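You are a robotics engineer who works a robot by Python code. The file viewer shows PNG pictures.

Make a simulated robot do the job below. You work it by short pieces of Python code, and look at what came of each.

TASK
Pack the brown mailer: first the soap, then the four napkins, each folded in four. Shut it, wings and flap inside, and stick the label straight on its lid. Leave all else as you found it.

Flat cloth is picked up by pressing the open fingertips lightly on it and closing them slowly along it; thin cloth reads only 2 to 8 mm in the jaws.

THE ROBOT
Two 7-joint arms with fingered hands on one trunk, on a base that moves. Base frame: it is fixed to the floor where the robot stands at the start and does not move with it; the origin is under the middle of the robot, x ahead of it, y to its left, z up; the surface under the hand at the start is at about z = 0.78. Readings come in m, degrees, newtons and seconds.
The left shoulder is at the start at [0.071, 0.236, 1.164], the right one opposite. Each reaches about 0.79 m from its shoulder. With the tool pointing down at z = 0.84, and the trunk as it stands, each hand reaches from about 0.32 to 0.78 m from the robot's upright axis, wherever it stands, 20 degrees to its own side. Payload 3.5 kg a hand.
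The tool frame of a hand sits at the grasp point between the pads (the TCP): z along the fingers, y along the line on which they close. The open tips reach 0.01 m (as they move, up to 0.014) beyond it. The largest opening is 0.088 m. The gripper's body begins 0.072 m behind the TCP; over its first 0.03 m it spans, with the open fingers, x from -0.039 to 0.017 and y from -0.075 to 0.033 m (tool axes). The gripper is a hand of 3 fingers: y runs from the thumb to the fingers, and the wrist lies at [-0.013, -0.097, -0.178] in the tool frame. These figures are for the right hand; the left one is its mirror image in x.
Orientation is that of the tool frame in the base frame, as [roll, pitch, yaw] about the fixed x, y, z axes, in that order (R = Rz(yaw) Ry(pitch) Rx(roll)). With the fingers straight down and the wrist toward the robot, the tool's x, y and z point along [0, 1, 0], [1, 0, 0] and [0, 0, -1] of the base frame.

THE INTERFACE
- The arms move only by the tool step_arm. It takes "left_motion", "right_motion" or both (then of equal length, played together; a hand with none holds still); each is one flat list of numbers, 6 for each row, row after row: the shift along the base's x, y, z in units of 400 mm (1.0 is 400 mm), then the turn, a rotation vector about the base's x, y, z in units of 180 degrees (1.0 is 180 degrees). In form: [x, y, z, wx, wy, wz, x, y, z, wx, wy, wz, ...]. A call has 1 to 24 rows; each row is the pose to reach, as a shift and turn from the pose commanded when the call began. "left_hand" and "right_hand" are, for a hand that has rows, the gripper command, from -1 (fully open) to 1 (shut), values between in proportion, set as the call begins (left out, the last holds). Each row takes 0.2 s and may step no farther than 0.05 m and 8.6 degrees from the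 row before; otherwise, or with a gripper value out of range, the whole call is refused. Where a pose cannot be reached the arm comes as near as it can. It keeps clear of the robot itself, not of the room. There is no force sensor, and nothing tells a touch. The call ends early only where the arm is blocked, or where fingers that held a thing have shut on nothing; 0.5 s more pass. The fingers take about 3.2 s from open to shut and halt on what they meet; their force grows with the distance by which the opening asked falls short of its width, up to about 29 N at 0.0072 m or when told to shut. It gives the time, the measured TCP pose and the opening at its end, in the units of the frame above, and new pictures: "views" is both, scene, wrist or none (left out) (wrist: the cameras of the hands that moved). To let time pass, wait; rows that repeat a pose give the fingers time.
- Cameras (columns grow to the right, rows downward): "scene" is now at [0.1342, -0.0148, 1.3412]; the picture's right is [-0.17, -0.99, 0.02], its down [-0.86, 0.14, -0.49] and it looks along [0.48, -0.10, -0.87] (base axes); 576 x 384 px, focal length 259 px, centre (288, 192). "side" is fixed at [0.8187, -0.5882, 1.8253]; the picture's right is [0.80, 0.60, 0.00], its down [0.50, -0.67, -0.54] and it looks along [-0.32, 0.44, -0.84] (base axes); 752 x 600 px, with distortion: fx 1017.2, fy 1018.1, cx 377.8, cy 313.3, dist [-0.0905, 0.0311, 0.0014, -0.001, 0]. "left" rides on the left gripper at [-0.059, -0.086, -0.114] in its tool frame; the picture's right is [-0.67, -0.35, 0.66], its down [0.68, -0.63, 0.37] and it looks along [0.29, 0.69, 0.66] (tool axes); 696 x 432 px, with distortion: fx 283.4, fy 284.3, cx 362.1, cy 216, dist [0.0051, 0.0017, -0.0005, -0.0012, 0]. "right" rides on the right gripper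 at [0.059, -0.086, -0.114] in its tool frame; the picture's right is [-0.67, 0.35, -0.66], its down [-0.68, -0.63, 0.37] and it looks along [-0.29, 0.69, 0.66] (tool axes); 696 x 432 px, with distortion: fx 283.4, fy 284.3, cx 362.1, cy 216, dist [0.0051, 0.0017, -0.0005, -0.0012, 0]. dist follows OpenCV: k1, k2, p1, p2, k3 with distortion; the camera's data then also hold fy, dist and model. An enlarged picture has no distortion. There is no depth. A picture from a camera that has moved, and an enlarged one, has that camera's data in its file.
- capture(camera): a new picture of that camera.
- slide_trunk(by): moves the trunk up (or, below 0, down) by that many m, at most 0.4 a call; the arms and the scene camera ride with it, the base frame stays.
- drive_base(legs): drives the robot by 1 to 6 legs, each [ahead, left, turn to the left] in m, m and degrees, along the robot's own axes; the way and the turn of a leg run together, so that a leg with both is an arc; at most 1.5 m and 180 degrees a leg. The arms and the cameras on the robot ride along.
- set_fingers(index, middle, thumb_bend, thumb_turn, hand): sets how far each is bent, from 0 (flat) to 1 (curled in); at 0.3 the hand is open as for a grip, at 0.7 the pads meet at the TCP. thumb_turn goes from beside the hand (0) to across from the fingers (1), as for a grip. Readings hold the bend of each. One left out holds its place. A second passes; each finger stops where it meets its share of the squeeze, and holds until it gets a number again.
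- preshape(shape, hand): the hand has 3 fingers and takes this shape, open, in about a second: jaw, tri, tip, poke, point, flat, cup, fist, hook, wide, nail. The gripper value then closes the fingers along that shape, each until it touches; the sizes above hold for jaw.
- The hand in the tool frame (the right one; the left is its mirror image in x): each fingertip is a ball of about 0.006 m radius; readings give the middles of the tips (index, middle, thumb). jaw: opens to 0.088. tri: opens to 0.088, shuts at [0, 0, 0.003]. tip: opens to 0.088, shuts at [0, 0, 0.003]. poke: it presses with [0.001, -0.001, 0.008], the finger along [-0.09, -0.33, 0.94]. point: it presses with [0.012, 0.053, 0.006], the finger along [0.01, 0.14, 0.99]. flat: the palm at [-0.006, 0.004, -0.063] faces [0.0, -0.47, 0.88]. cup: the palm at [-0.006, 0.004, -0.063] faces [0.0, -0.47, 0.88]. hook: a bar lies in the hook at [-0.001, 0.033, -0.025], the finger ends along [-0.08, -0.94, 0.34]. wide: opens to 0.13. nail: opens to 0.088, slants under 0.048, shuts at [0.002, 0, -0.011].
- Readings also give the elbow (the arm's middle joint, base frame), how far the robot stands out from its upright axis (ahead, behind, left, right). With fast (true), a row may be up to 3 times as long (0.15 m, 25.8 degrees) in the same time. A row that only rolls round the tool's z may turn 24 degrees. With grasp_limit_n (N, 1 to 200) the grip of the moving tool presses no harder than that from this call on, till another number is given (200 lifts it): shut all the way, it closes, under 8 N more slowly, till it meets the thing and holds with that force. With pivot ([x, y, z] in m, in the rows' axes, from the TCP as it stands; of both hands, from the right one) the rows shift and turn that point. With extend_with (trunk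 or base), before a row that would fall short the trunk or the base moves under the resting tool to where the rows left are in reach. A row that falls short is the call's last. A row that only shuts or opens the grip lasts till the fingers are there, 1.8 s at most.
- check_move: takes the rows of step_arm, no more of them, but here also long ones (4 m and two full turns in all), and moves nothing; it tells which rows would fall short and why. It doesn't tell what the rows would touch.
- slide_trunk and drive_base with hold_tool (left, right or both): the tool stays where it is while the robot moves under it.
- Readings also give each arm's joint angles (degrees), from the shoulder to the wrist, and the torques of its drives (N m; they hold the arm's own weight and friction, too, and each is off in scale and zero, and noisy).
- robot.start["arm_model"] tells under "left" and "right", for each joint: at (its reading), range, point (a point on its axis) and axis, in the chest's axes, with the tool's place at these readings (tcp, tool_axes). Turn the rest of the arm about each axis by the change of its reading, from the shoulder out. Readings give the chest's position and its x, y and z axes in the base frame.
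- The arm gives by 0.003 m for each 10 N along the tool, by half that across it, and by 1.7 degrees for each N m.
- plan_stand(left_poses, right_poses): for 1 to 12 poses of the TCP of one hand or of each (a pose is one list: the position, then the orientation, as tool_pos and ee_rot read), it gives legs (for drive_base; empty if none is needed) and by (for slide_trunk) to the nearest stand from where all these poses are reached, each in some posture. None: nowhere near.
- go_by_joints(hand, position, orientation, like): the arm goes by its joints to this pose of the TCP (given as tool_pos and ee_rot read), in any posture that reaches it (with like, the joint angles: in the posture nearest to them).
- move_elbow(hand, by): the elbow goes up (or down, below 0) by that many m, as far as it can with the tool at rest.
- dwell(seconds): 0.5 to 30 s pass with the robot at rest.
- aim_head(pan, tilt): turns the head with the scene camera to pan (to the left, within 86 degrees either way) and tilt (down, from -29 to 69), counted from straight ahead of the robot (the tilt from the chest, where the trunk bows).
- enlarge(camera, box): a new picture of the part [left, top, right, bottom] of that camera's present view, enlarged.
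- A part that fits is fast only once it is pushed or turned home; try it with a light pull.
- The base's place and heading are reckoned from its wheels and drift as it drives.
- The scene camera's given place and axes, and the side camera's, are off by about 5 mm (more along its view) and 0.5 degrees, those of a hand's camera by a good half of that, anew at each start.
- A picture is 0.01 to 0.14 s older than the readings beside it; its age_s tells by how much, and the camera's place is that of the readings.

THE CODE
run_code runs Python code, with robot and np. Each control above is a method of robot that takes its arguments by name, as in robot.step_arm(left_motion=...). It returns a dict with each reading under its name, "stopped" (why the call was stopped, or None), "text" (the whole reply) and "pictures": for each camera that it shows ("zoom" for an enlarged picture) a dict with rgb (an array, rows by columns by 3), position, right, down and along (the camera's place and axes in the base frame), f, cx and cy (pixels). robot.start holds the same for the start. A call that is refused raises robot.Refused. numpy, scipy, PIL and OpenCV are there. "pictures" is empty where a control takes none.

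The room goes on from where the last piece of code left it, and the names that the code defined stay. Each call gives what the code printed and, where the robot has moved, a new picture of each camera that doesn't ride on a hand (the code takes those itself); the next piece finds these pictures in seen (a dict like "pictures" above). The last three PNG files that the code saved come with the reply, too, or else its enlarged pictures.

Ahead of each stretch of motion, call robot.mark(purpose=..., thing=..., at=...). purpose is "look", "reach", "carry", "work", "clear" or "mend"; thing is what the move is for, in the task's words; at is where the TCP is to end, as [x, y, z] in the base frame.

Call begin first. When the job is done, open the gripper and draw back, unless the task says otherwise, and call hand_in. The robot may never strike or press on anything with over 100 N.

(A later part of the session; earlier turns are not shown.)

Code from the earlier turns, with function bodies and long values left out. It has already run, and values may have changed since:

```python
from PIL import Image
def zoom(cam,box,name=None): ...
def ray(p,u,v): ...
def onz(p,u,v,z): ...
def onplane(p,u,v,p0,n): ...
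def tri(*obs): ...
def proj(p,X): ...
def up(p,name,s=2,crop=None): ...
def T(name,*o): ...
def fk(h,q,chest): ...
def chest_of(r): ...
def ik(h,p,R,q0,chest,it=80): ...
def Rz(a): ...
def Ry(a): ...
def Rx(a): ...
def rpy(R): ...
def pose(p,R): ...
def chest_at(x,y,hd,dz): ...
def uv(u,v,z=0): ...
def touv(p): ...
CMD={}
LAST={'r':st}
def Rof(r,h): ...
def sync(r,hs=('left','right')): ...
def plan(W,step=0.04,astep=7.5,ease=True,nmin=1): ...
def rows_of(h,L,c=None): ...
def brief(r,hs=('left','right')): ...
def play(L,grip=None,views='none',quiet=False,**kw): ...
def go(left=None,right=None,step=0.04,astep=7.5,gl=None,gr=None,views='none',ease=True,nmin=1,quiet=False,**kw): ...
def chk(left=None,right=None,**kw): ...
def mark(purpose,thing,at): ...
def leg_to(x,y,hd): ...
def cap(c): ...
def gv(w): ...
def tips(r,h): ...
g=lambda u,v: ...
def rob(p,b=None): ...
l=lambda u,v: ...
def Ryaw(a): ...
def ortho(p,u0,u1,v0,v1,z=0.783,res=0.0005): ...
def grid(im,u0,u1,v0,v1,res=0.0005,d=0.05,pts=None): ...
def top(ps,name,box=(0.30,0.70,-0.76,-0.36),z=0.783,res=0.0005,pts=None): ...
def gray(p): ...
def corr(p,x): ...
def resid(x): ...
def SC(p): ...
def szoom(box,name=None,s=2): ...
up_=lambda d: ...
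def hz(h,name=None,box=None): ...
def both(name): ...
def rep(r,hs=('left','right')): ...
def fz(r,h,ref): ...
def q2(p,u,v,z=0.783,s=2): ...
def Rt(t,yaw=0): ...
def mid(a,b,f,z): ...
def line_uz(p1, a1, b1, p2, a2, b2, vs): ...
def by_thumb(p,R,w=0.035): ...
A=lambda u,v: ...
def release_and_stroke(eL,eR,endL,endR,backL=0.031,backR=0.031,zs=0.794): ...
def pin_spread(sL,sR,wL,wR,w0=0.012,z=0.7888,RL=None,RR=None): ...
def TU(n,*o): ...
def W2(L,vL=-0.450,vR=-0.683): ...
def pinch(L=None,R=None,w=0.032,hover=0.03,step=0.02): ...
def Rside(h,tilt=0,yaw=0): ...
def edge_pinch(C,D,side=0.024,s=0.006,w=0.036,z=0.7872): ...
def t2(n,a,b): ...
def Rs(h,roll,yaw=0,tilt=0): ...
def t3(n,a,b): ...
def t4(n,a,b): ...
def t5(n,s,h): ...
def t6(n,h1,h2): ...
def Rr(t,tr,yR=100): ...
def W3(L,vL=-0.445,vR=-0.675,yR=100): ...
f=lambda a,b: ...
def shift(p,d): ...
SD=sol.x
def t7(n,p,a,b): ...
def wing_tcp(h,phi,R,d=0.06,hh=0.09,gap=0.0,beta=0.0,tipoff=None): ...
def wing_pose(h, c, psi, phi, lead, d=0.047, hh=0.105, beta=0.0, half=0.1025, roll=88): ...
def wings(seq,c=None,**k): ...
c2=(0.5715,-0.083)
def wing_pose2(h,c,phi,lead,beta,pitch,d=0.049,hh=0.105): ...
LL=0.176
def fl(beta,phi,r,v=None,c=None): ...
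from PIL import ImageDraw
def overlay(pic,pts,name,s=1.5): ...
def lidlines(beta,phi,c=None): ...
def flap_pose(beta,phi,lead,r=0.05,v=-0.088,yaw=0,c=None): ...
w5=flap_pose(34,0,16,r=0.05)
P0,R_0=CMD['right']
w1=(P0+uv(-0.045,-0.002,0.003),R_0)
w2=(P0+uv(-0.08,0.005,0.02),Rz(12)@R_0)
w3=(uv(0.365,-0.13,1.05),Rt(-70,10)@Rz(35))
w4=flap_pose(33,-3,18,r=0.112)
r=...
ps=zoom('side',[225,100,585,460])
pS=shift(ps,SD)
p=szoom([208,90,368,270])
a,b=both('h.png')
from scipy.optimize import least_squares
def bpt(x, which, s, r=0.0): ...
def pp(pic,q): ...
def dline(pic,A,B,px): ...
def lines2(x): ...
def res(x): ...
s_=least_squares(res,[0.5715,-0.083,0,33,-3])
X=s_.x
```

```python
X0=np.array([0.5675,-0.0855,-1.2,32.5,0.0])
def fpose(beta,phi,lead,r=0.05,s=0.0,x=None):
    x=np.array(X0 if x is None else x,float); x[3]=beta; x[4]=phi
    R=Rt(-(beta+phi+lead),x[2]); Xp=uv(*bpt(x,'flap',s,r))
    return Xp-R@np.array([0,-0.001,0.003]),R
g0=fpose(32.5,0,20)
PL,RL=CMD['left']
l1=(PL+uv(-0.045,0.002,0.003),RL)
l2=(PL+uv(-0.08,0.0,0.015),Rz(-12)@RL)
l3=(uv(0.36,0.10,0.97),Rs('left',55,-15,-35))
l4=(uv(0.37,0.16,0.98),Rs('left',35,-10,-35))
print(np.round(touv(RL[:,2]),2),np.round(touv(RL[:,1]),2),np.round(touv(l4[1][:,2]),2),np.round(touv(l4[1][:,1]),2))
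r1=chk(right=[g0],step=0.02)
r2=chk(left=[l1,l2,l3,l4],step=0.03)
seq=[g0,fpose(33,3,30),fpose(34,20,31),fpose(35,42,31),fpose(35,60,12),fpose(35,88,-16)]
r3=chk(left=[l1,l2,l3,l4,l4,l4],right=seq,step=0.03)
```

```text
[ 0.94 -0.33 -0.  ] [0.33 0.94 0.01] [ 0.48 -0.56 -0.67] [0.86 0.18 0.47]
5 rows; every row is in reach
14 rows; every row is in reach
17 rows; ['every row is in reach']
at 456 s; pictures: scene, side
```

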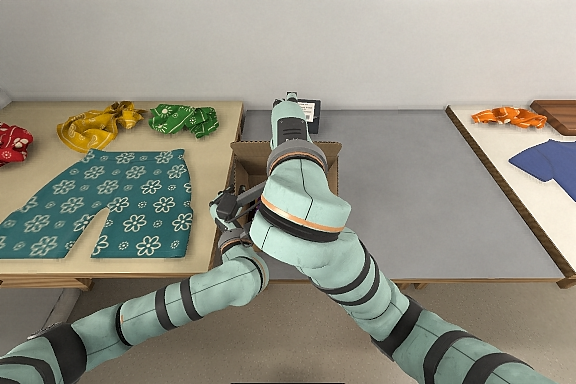

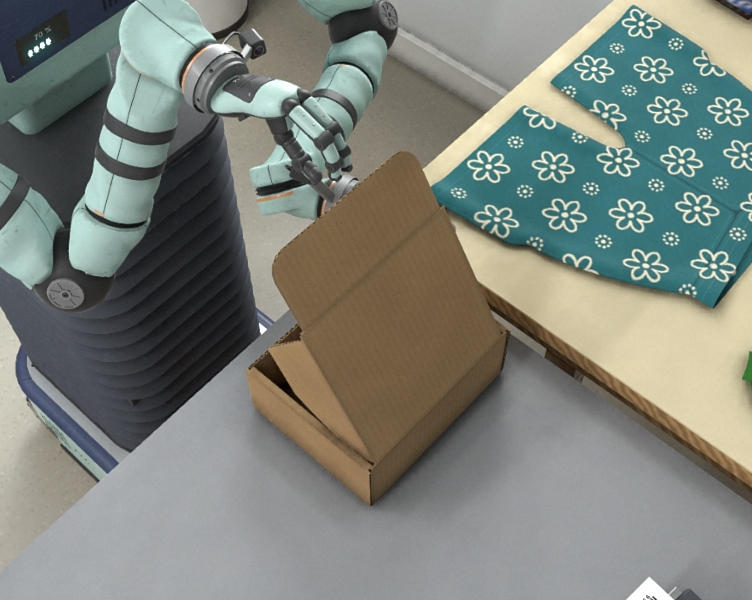

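```python
mark('reach','flap of the lid',g0[0])
r=go(right=[g0],step=0.02,gr=gv(0.020),quiet=True,grasp_limit_n=8); print(r['right_width'],r['stopped'])
r=go(left=[(PL+uv(-0.001,0,0),RL)],right=[g0],gl=gv(0.036),gr=1,nmin=4,quiet=True,grasp_limit_n=8); print(r['left_width'],r['right_width'],r['stopped'])
mark('clear','left wing',l4[0])
r=go(left=[l1,l2,l3,l4],step=0.035,quiet=True); rep(r); brief(r); print(r['stopped'])
ps=zoom('side',[225,100,585,460]); pS=shift(ps,SD)
p=szoom([208,90,368,270])
overlay(p,lines2(X0),'s.png',1.6); overlay(pS,lines2(X0),'d.png',1.3)
b=hz('right','h.png')
```

```text
0.0209 None
0.0342 0.0003 None
left uv [0.3705 0.1584 0.9791] w 0.0357 tips [[0.392, 0.1571, 0.991], [0.3942, 0.1682, 0.9836], [0.35, 0.1518, 0.9659]] tq [5.67, 6.37, 4.99, 1.52, -0.23, 0.28, -0.01]
right uv [ 0.445  -0.0813  1.0617] w 0.0009 tips [[0.4508, -0.0763, 1.0639], [0.4504, -0.0906, 1.0647], [0.4432, -0.0798, 1.0555]] tq [9.41, -2.38, 2.33, 3.73, -0.16, 0.22, 0.07]
left [0.3829, 0.1255, 0.9791] [145.5, 35.2, 74.8] w 0.0357 q [45.8, 101.7, -72.1, 141.2, 131.0, 44.3, -32.5] elb [0.092, 0.434, 1.207]
right [0.4362, -0.1198, 1.0617] [128.1, 0.0, 84.1] w 0.0009 q [44.2, 6.1, -44.4, 120.0, -10.1, -102.9, 79.6] elb [0.163, -0.328, 0.921]
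None
at 464 s; pictures: scene, side, s.png, d.png, h.png
```

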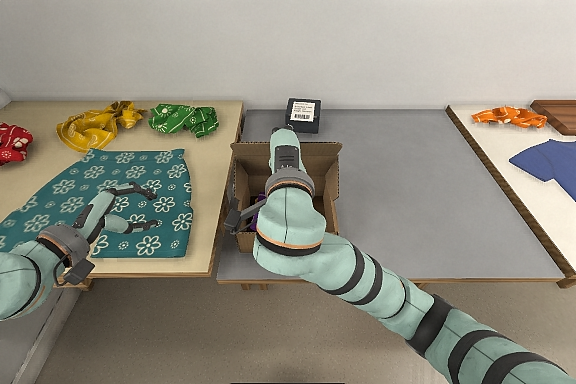

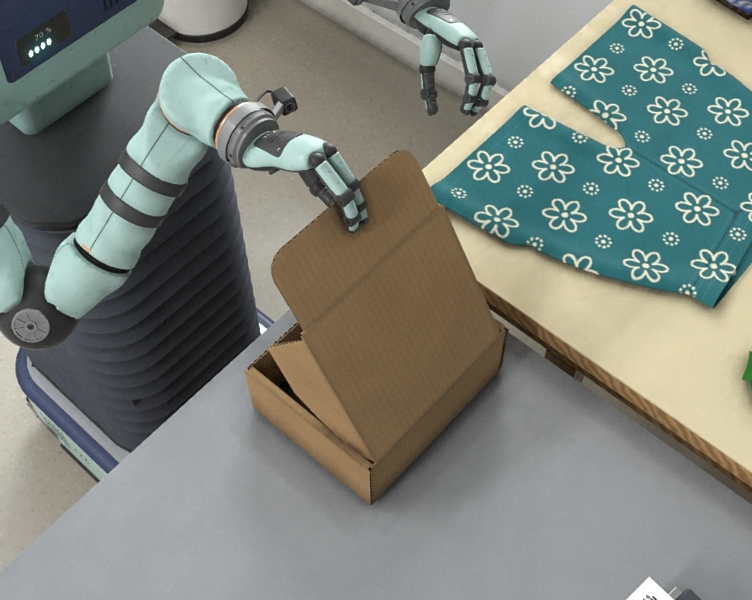

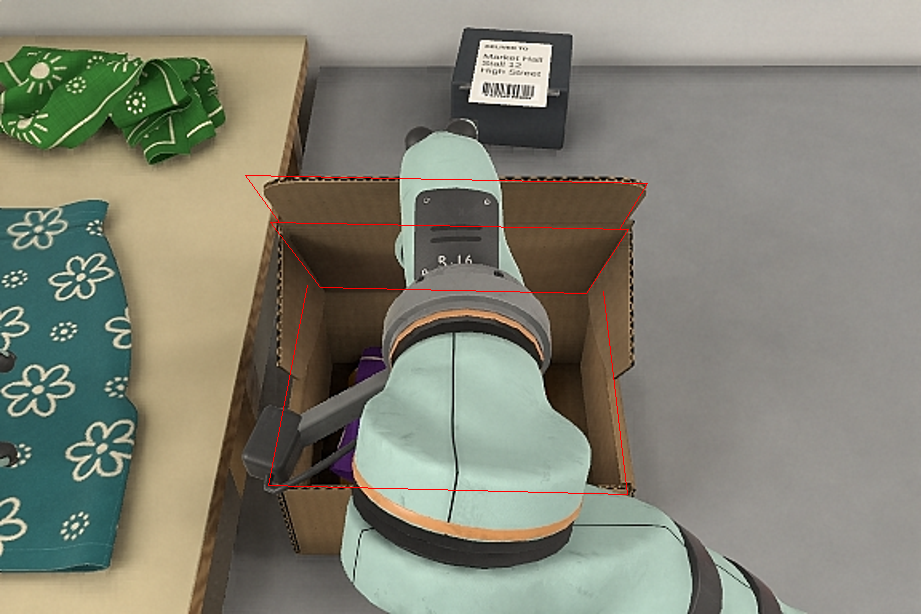

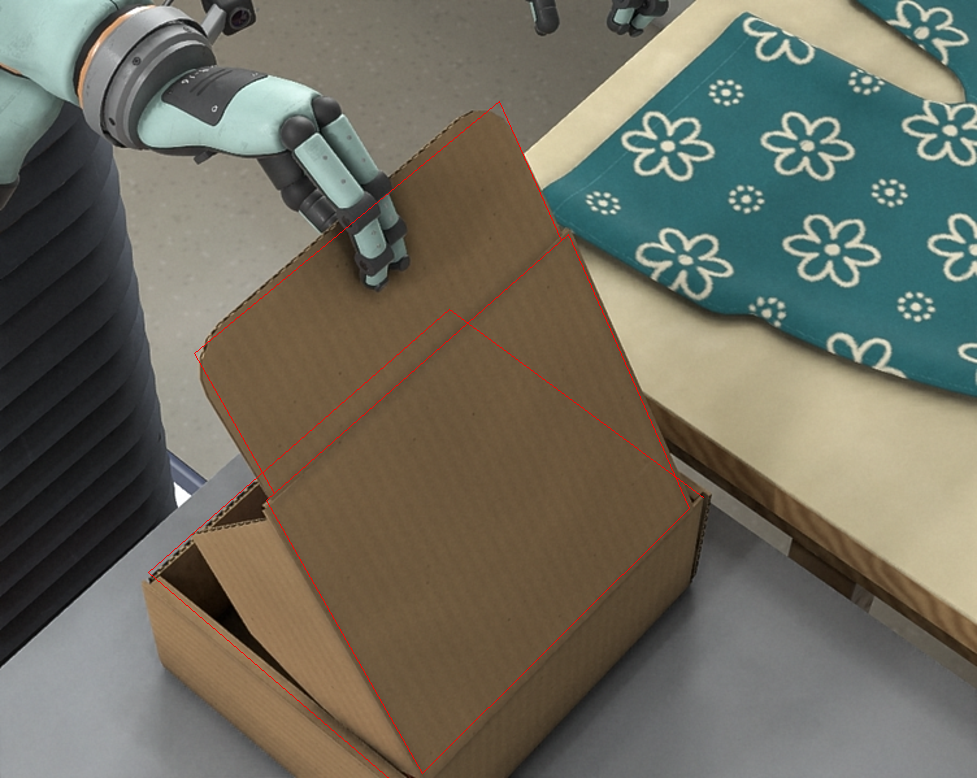

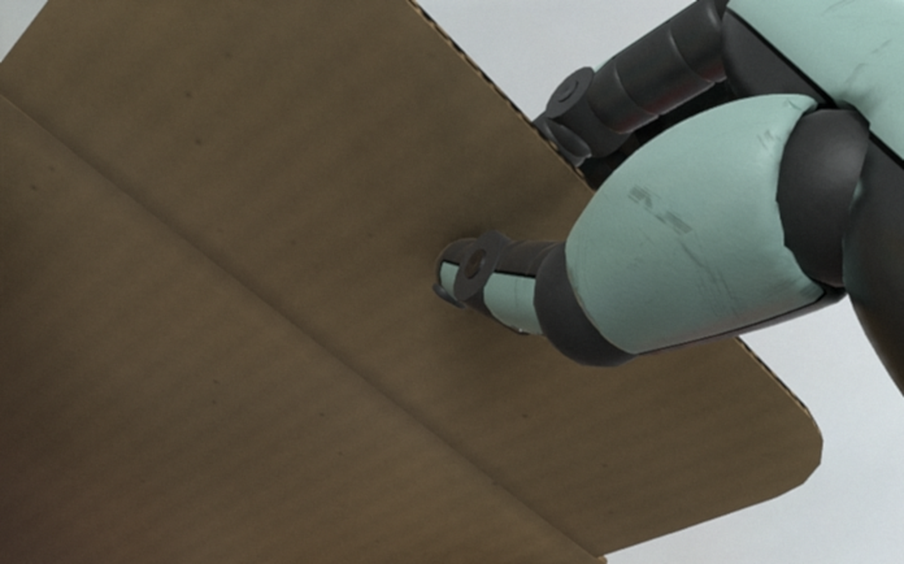

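```python
ref=LAST['r']
X0=np.array([0.567,-0.0858,-1.0,32.5,0.0])
seq=[fpose(32.5,5,27),fpose(33,14,30),fpose(33.5,28,30)]
mark('work','flap of the lid',seq[-1][0])
r=go(right=seq,step=0.01,astep=6,quiet=True); rep(r,['right']); brief(r,['right']); print(r['stopped'],fz(r,'right',ref))
def look(x,hand='right'):
    global ps,pS,p,b
    ps=zoom('side',[180,130,540,510]); pS=shift(ps,SD)
    p=szoom([208,110,368,280])
    overlay(p,lines2(x),'s.png',1.6); overlay(pS,lines2(x),'d.png',1.5)
    if hand: b=hz(hand,'h.png')
look([*X0[:3],33.5,28])
```

```text
right uv [ 0.4232 -0.0811  1.0399] w 0.0014 tips [[0.426, -0.0759, 1.0458], [0.4255, -0.0903, 1.0458], [0.425, -0.0798, 1.0328]] tq [10.38, -0.71, 3.8, 3.98, -0.72, -0.18, 0.06]
right [0.4145, -0.1177, 1.0399] [89.3, 0.2, 84.2] w 0.0014 q [43.6, 18.6, -66.6, 105.5, -58.2, -95.5, 116.1] elb [0.156, -0.389, 0.923]
None [-1.4  3.5 -2.6]
at 466 s; pictures: scene, side, s.png, d.png, h.png
```

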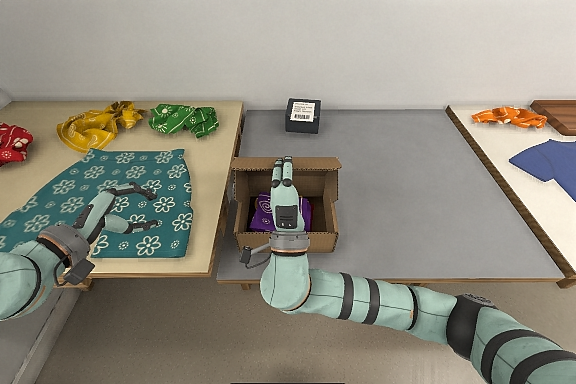

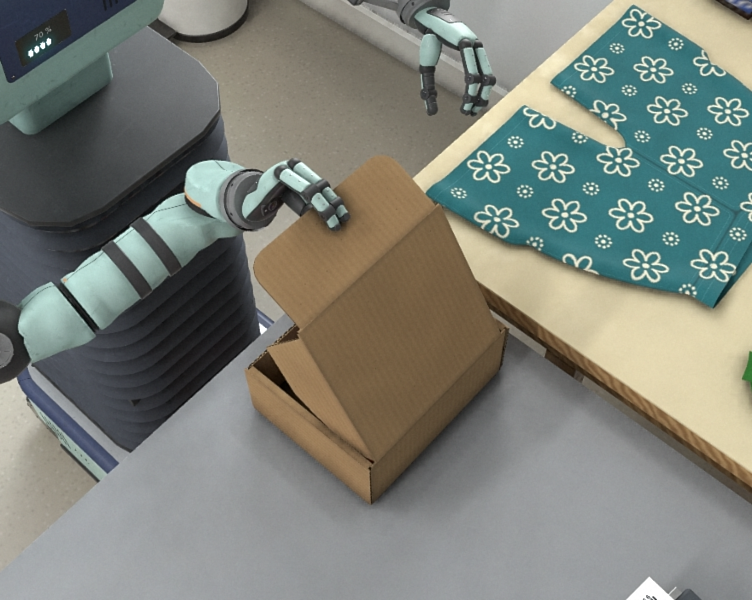

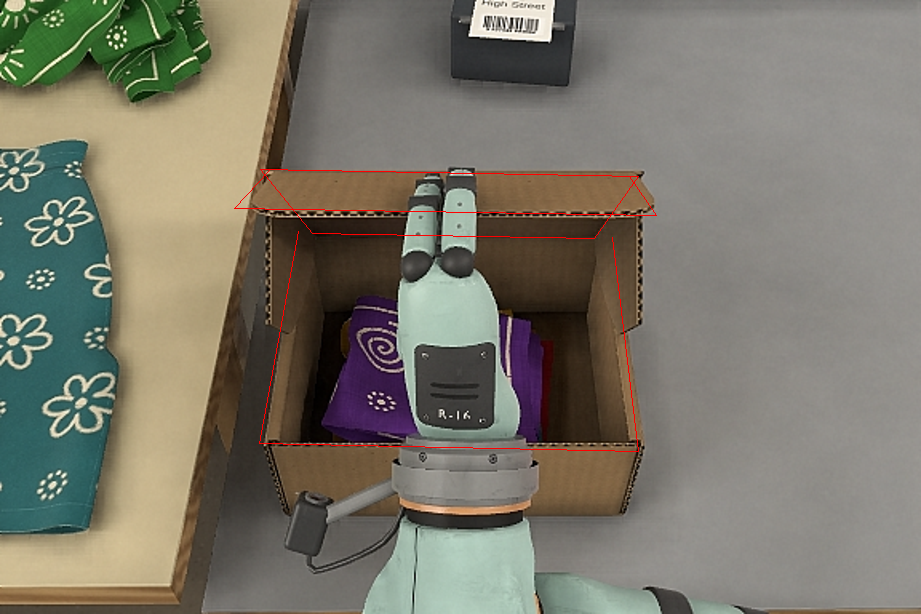

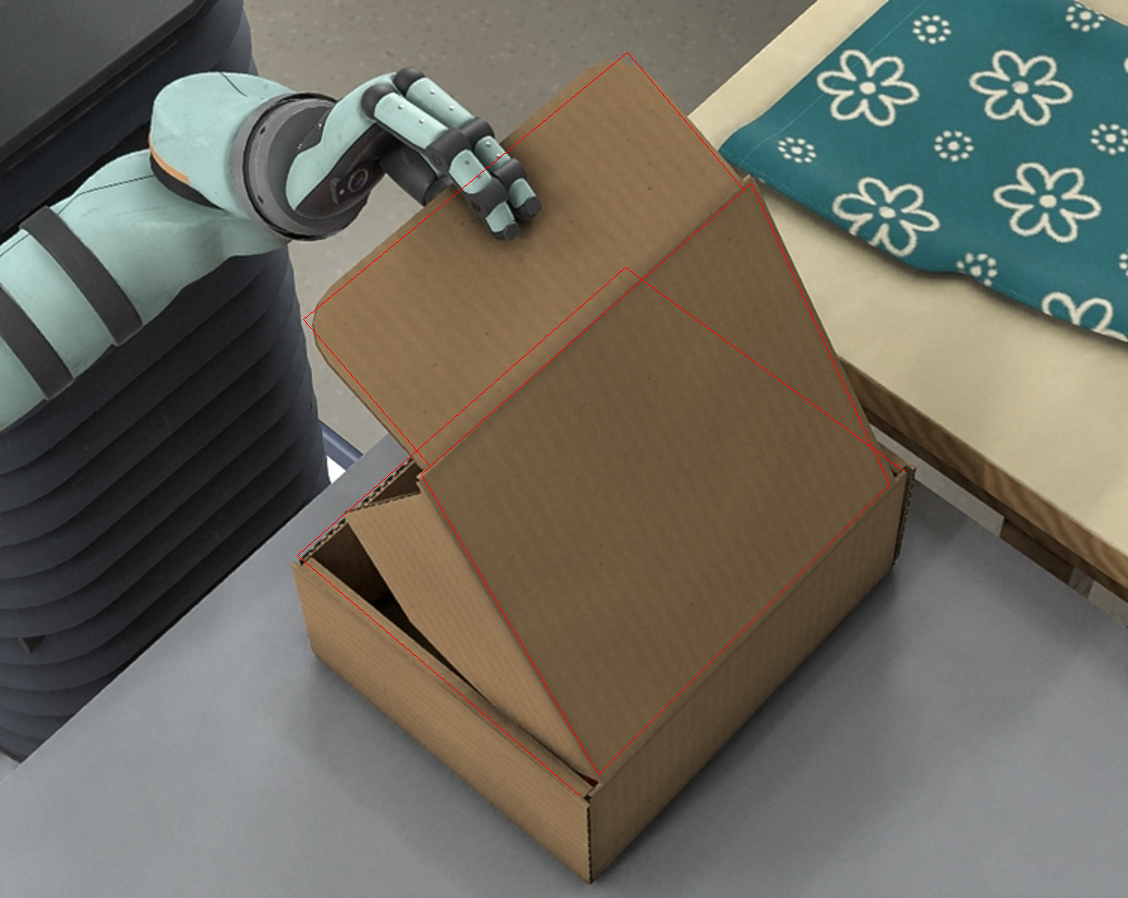

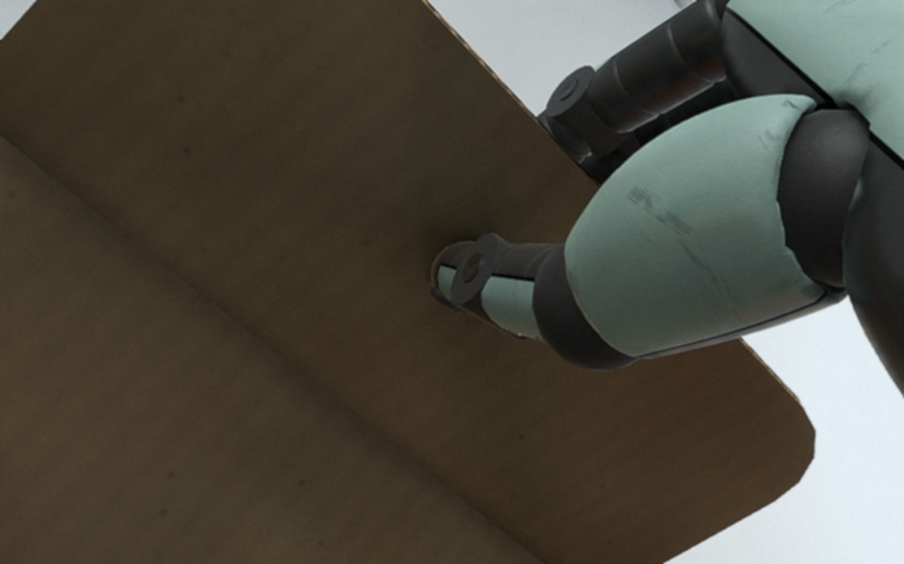

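```python
ref=LAST['r']
X0=np.array([0.567,-0.0858,-0.5,32.5,0.0])
seq=[fpose(33.5,43,27),fpose(34,56,14),fpose(34.5,70,-2),fpose(35,84,-18)]
r=chk(right=seq,step=0.008)
if 'fall short' not in r['text']:
    mark('work','flap of the lid',seq[-1][0])
    r=go(right=seq,step=0.008,astep=6,quiet=True); rep(r,['right']); brief(r,['right']); print(r['stopped'],fz(r,'right',ref))
look([*X0[:3],35,84])
```

```text
8 rows; every row is in reach
right uv [ 0.4187 -0.0826  0.9893] w 0.0017 tips [[0.4204, -0.0774, 0.9956], [0.4204, -0.0913, 0.9954], [0.4212, -0.0815, 0.9844]] tq [8.14, -0.72, 3.25, 3.27, 0.42, 0.27, 0.01]
right [0.4099, -0.1188, 0.9893] [79.5, 0.2, 84.7] w 0.0017 q [41.1, 16.6, -70.1, 90.1, -70.8, -102.0, 135.2] elb [0.143, -0.38, 0.912]
None [ 0.2 -0.1  4.3]
at 468 s; pictures: scene, side, s.png, d.png, h.png
```

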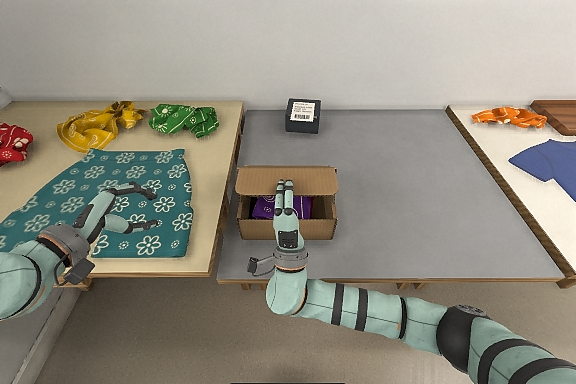

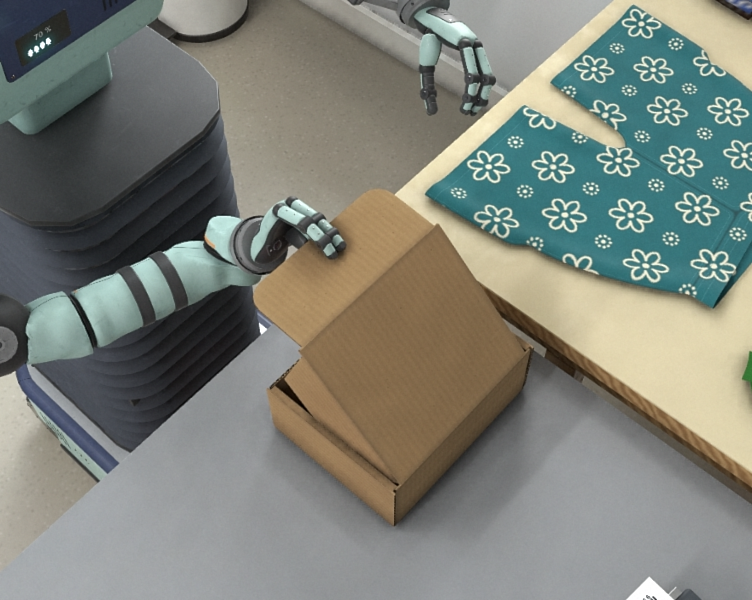

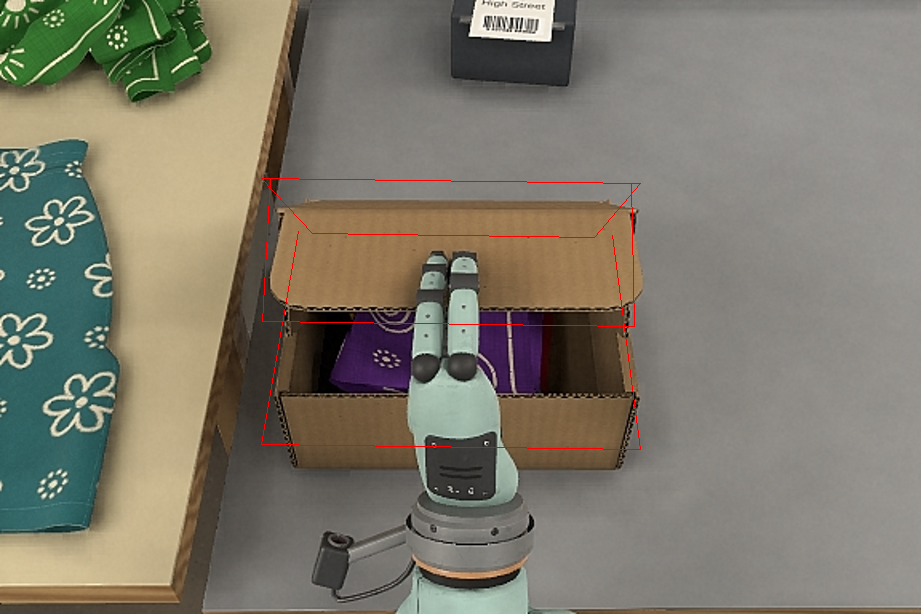

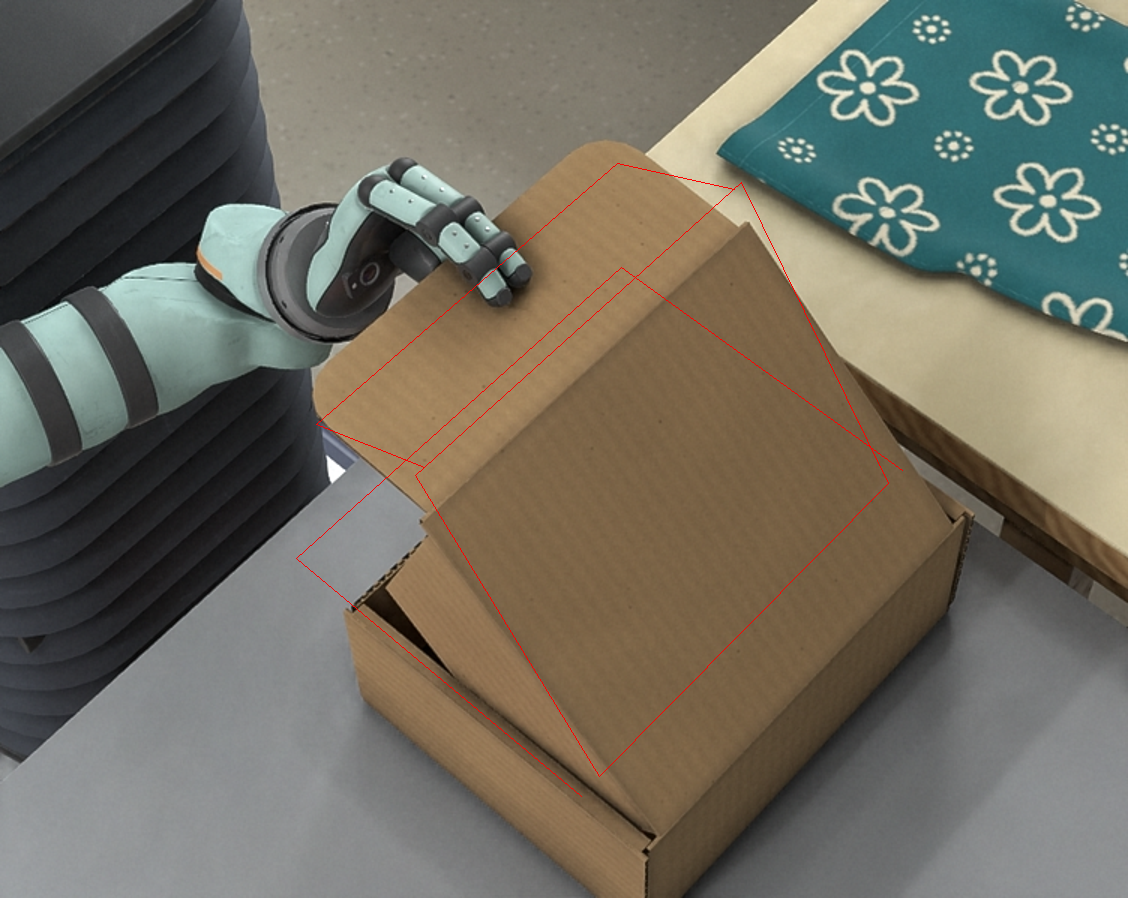

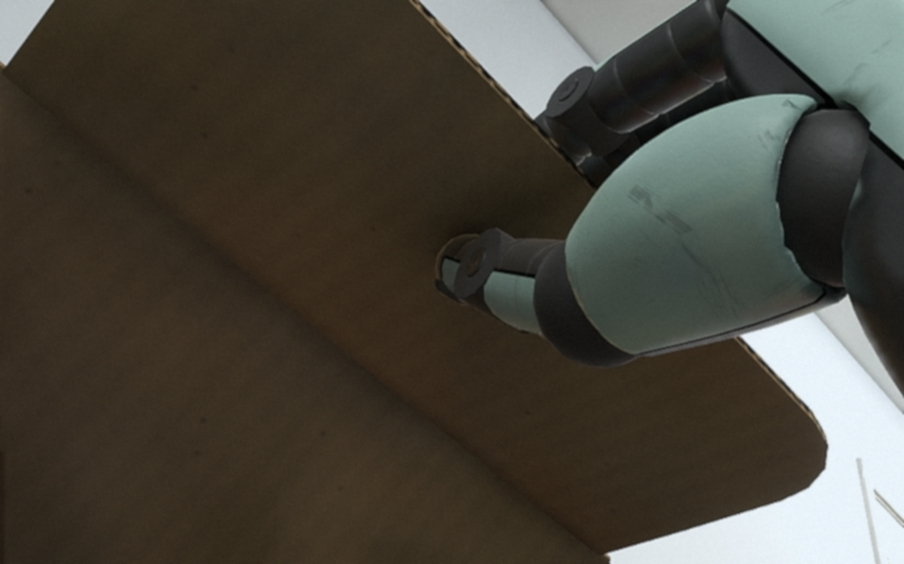

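```python
def fitbox(obs,x0,fix={}):
    # obs: (pic,scale,px,fn(x)->uv point) or (pic,scale,px,(fnA,fnB)) for a line
    def res(x):
        e=[]
        for pic,s,px,f,w in obs:
            if isinstance(f,tuple): e.append(w*dline(pic,f[0](x),f[1](x),np.array(px)/s))
            else: e+=list(w*(pp(pic,f(x))-np.array(px)/s))
        for i,v in fix.items(): e.append(10*(x[i]-v))
        return np.array(e)
    s_=least_squares(res,x0); print(s_.x.round(4),s_.fun.round(1)); return s_.x
CR=lambda x:bpt(x,'lid',-0.103,LL); CL=lambda x:bpt(x,'lid',0.103,LL)
HR=lambda x:bpt(x,'lid',-0.103,0); HL=lambda x:bpt(x,'lid',0.103,0)
FR=lambda x:bpt(x,'box',-0.1145,(-0.180,0.001)); FL=lambda x:bpt(x,'box',0.1145,(-0.180,0.001))
TIP=(lambda x:bpt(x,'flap',-0.05,0.079),lambda x:bpt(x,'flap',0.05,0.079)); CRL=(CR,CL)
obs=[(p,1.6,(276,394),FL,1),(p,1.6,(638,396),FR,1),(p,1.6,(279,210),CL,1),(p,1.6,(637,210),CR,1),
     (p,1.6,(340,308),TIP,1),(p,1.6,(580,308),TIP,1),
     (pS,1.5,(424,520),CR,.6),(pS,1.5,(749,222),CL,.6),(pS,1.5,(656,836),HR,.6),(pS,1.5,(950,523),HL,.6),(pS,1.5,(348,610),FR,.6),
     (pS,1.5,(380,317),TIP,.6),(pS,1.5,(540,181),TIP,.6),(b,1.3,(450,45),TIP,.3),(b,1.3,(780,385),TIP,.3),(b,1.3,(200,230),CRL,.2),(b,1.3,(605,555),CRL,.2)]
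X1=fitbox(obs,[0.607,-0.085,0,50,33])
overlay(p,lines2(X1),'s.png',1.6); overlay(pS,lines2(X1),'d.png',1.5)
print(bpt(X1,'flap',0,0.05), touv(CMD['right'][0]+CMD['right'][1]@np.array([0,-0.001,0.003])))
```

```text
[ 0.6026 -0.0881  0.0394 48.5572 34.4347] [-1.6  2.  -0.3  1.8 -2.2  0.6  0.2  1.8 -1.7 -0.9  0.2  1.1 -3.5  3.1  1.  -2.3 -2.8  1.8  0.1 -1.  -3.3 -2.3  0.2  0.9 -0.3  0.2]
[ 0.421  -0.0882  0.9906] [ 0.4223 -0.0845  0.9879]
at 468 s; pictures: s.png, d.png
```

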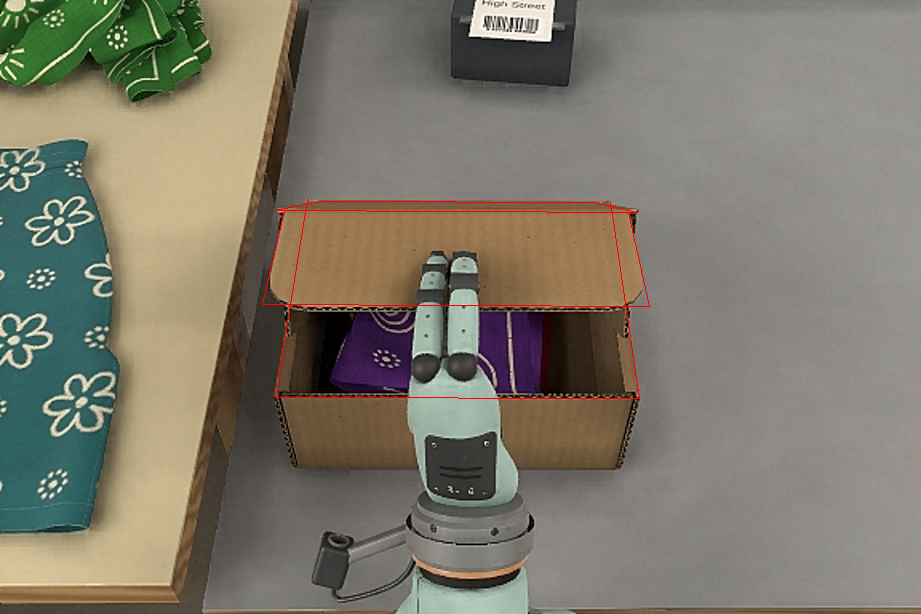

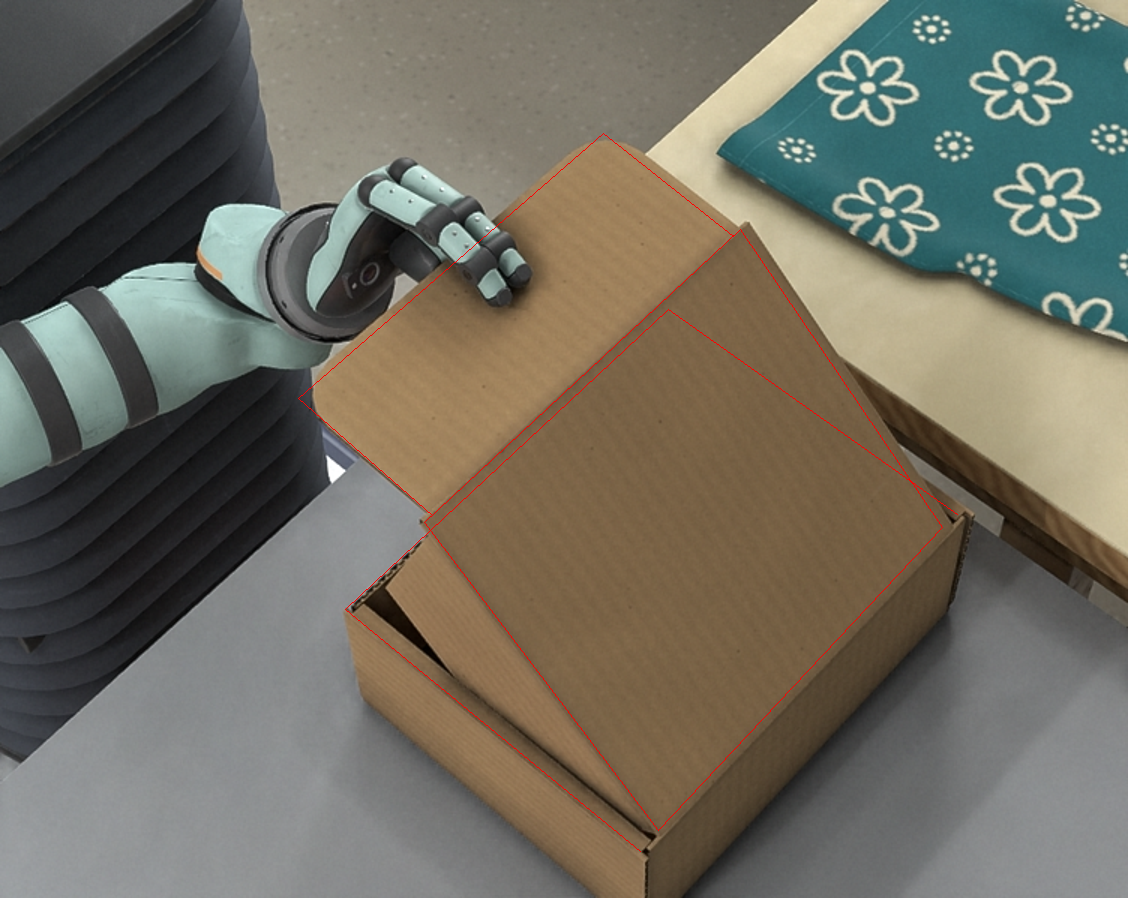

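```python
X1=np.array([0.605,-0.088,0.0,49.0,34.0])
mark('reach','back wall of the mailer',uv(0.60,-0.015,0.852))
r=robot.preshape(shape='hook',hand='left'); LAST['r']=r
print(r['left_fingertips'],r['left_bend'],r['left_width'])
T=np.array(r['left_fingertips']); tc=T[:2].mean(0)
for roll,yaw in ((72,0),(65,-8),(72,-12),(60,-15)):
    R=Rs('left',roll,yaw); P=uv(0.615,-0.018,0.850)-R@tc
    W=touv(P+R@np.array([0.013,-0.097,-0.178]))
    print(roll,yaw,touv(P).round(3),'wrist',W.round(3),'ring',touv(P+R@np.array([0.011,-0.035,-0.102])).round(3),'thumb',touv(P+R@T[2]).round(3),'palm',touv(P+R@np.array([0.006,0.004,-0.063])).round(3))
    chk(left=[(P+uv(-0.03,0.09,0.06),R),(P+uv(0.012,0.04,0.02),R),(P,R)])
a=hz('left','h.png',[200,100,560,420])
```

```text
[[-0.0073, 0.0274, -0.0144], [0.0092, 0.0317, -0.0075], [-0.0399, 0.0419, -0.0346]] [0.59, 0.51, 0.74, 0.17] 0.04
72 0 [ 0.585 -0.029  0.848] wrist [0.488 0.145 0.89 ] ring [0.55  0.072 0.869] thumb [ 0.627 -0.008  0.896] palm [0.589 0.033 0.861]
11 rows; every row is in reach
65 -8 [ 0.584 -0.024  0.846] wrist [0.511 0.155 0.91 ] ring [0.563 0.077 0.879] thumb [ 0.628 -0.016  0.897] palm [0.597 0.034 0.867]
11 rows; every row is in reach
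72 -12 [ 0.584 -0.022  0.848] wrist [0.525 0.167 0.89 ] ring [0.571 0.083 0.869] thumb [ 0.629 -0.011  0.896] palm [0.601 0.037 0.861]
12 rows; every row is in reach
60 -15 [ 0.584 -0.02   0.845] wrist [0.532 0.16  0.923] ring [0.574 0.08  0.887] thumb [ 0.627 -0.021  0.897] palm [0.603 0.035 0.872]
11 rows; every row is in reach
at 469 s; pictures: scene, side, h.png
```

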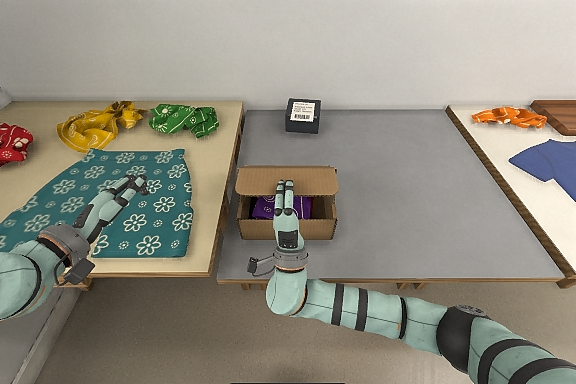

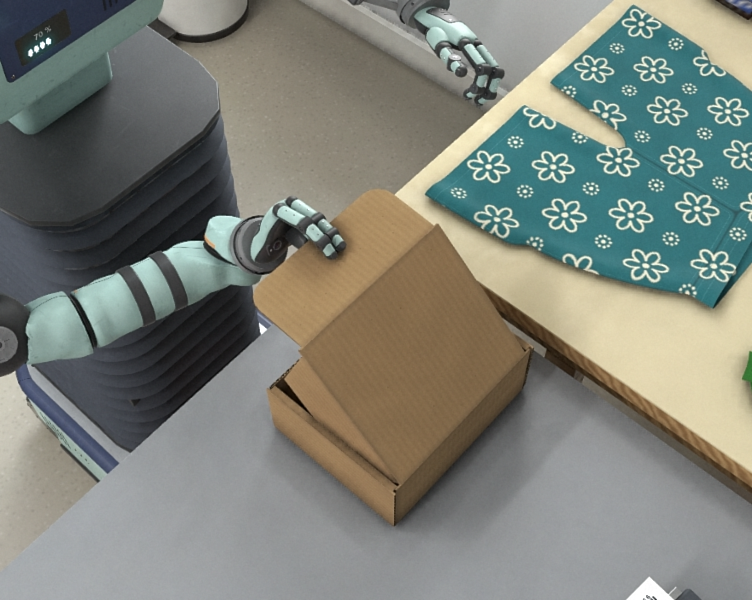

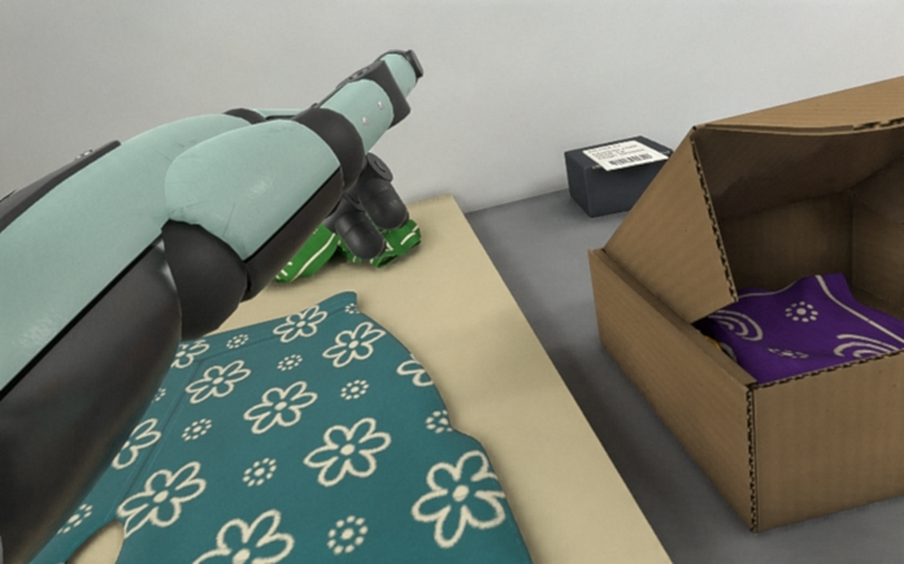

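```python
def stop_pose(roll,yaw,ut,vt,zt=0.853):
    R=Rs('left',roll,yaw); return uv(ut,vt,zt)-R@T[0],R
for roll,yaw,vt in ((60,-20,-0.015),(60,-25,-0.02),(55,-30,-0.025),(55,-35,-0.035)):
    P,R=stop_pose(roll,yaw,0.6145,vt,0.858)
    f=lambda q:touv(P+R@np.array(q)).round(3)
    print(roll,yaw,'wrist',f([0.013,-0.097,-0.178]),'ring',f([0.011,-0.035,-0.102]),'palm',f([0.006,0.004,-0.063]),'mid',f(T[1]))
    r=chk(left=[(P+uv(-0.03,0.09,0.06),R),(P+uv(0.01,0.04,0.02),R),(P,R)])
```

```text
60 -20 wrist [0.55  0.17  0.922] ring [0.585 0.086 0.886] palm [0.609 0.039 0.871] mid [ 0.619 -0.014  0.84 ]
11 rows; left hand would fall short: row 9, 10, 11 (row 9: the arm is stretched; short by 0.011 m and 0.0 degrees; the last pose is in reach with the trunk moved by -0.1 m; with extend_with the robot looks for a place from which the rows are in reach)
60 -25 wrist [0.566 0.17  0.922] ring [0.594 0.083 0.886] palm [0.614 0.034 0.871] mid [ 0.619 -0.02   0.84 ]
12 rows; left hand would fall short: row 9, 10, 11, 12 (row 9: the arm is stretched; short by 0.003 m and 0.0 degrees; the last pose is in reach with the trunk moved by -0.1 m; with extend_with the robot looks for a place from which the rows are in reach)
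55 -30 wrist [0.58  0.163 0.935] ring [0.602 0.077 0.893] palm [0.618 0.028 0.875] mid [ 0.62  -0.024  0.841]
12 rows; left hand would fall short: row 9, 10, 11, 12 (row 9: the arm is stretched; short by 0.011 m and 0.0 degrees; the last pose is in reach with the trunk moved by -0.1 m; with extend_with the robot looks for a place from which the rows are in reach)
55 -35 wrist [0.596 0.156 0.935] ring [0.611 0.068 0.893] palm [0.623 0.017 0.875] mid [ 0.62  -0.034  0.841]
13 rows; left hand would fall short: row 10, 11, 12, 13 (row 10: the arm is stretched; short by 0.034 m and 1.0 degrees; the last pose is in reach with the trunk moved by -0.15 m; with extend_with the robot looks for a place from which the rows are in reach)
at 469 s; pictures: scene, side
```

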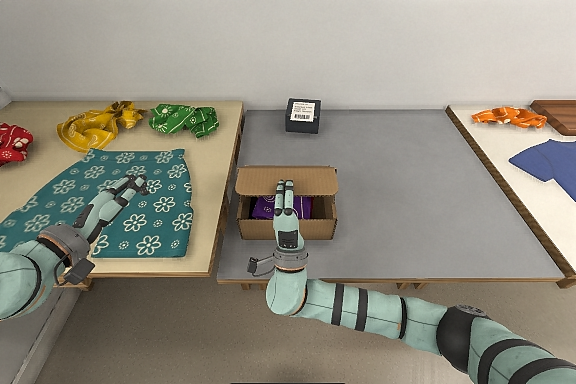

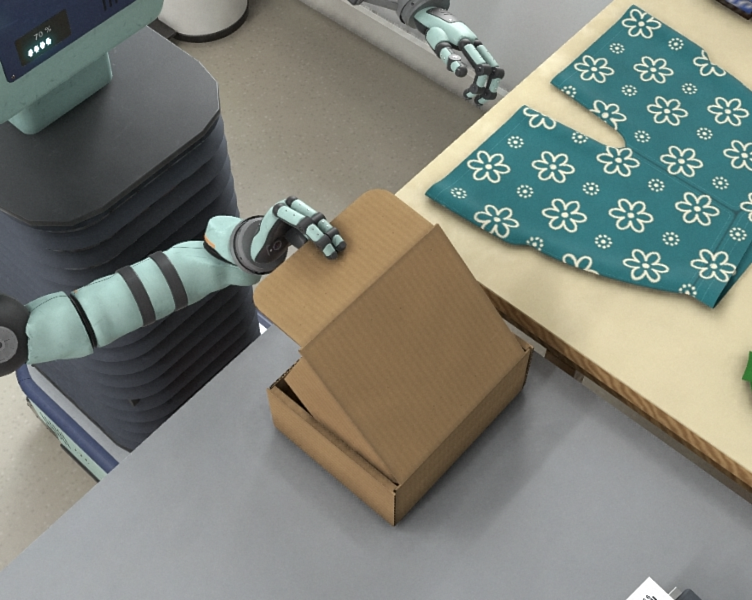

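```python
Pst,Rst=stop_pose(62,-12,0.6145,-0.011,0.857)
f=lambda q:touv(Pst+Rst@np.array(q)).round(3)
print('wrist',f([0.013,-0.097,-0.178]),'ring',f([0.011,-0.035,-0.102]),'palm',f([0.006,0.004,-0.063]),'mid',f(T[1]))
W=[(Pst+uv(-0.04,0.11,0.07),Rst),(Pst+uv(0.007,0.065,0.03),Rst),(Pst+uv(0.007,0.01,0.003),Rst),(Pst,Rst)]
r=chk(left=W,step=0.03)
if 'fall short' not in r['text']:
    mark('reach','back wall of the mailer',Pst)
    r=go(left=W,step=0.03,quiet=True,grasp_limit_n=20); rep(r); brief(r); print(r['stopped'],r['left_bend'])
ps=zoom('side',[230,150,590,530]); pS=shift(ps,SD); overlay(pS,lines2(X1),'d.png',1.5)
a=hz('left','h.png',[200,100,560,420])
```

```text
wrist [0.525 0.165 0.916] ring [0.571 0.086 0.882] palm [0.602 0.042 0.868] mid [ 0.619 -0.01   0.839]
13 rows; every row is in reach
left uv [ 0.586  -0.0158  0.8435] w 0.0397 tips [[0.6148, -0.0125, 0.8565], [0.6184, -0.0114, 0.8393], [0.628, -0.0136, 0.8963]] tq [14.46, 4.15, 3.69, 3.81, 0.44, 0.15, -0.06]
right uv [ 0.4192 -0.083   0.9892] w 0.0 tips [[0.421, -0.0778, 0.9955], [0.4209, -0.0917, 0.9953], [0.423, -0.0831, 0.9839]] tq [8.51, -0.61, 3.41, 3.47, 0.1, 0.04, 0.04]
left [0.5824, -0.0668, 0.8435] [-179.4, 62.2, 73.3] w 0.0397 q [57.8, 25.3, -37.0, 39.1, 134.8, -53.5, 0.5] elb [0.27, 0.19, 0.999]
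right [0.4104, -0.1192, 0.9892] [79.7, 0.2, 84.7] w 0.0 q [41.1, 16.7, -70.2, 90.4, -70.7, -102.0, 134.8] elb [0.143, -0.381, 0.911]
None [0.6, 0.52, 0.77, 0.13]
at 473 s; pictures: scene, side, d.png, h.png
```

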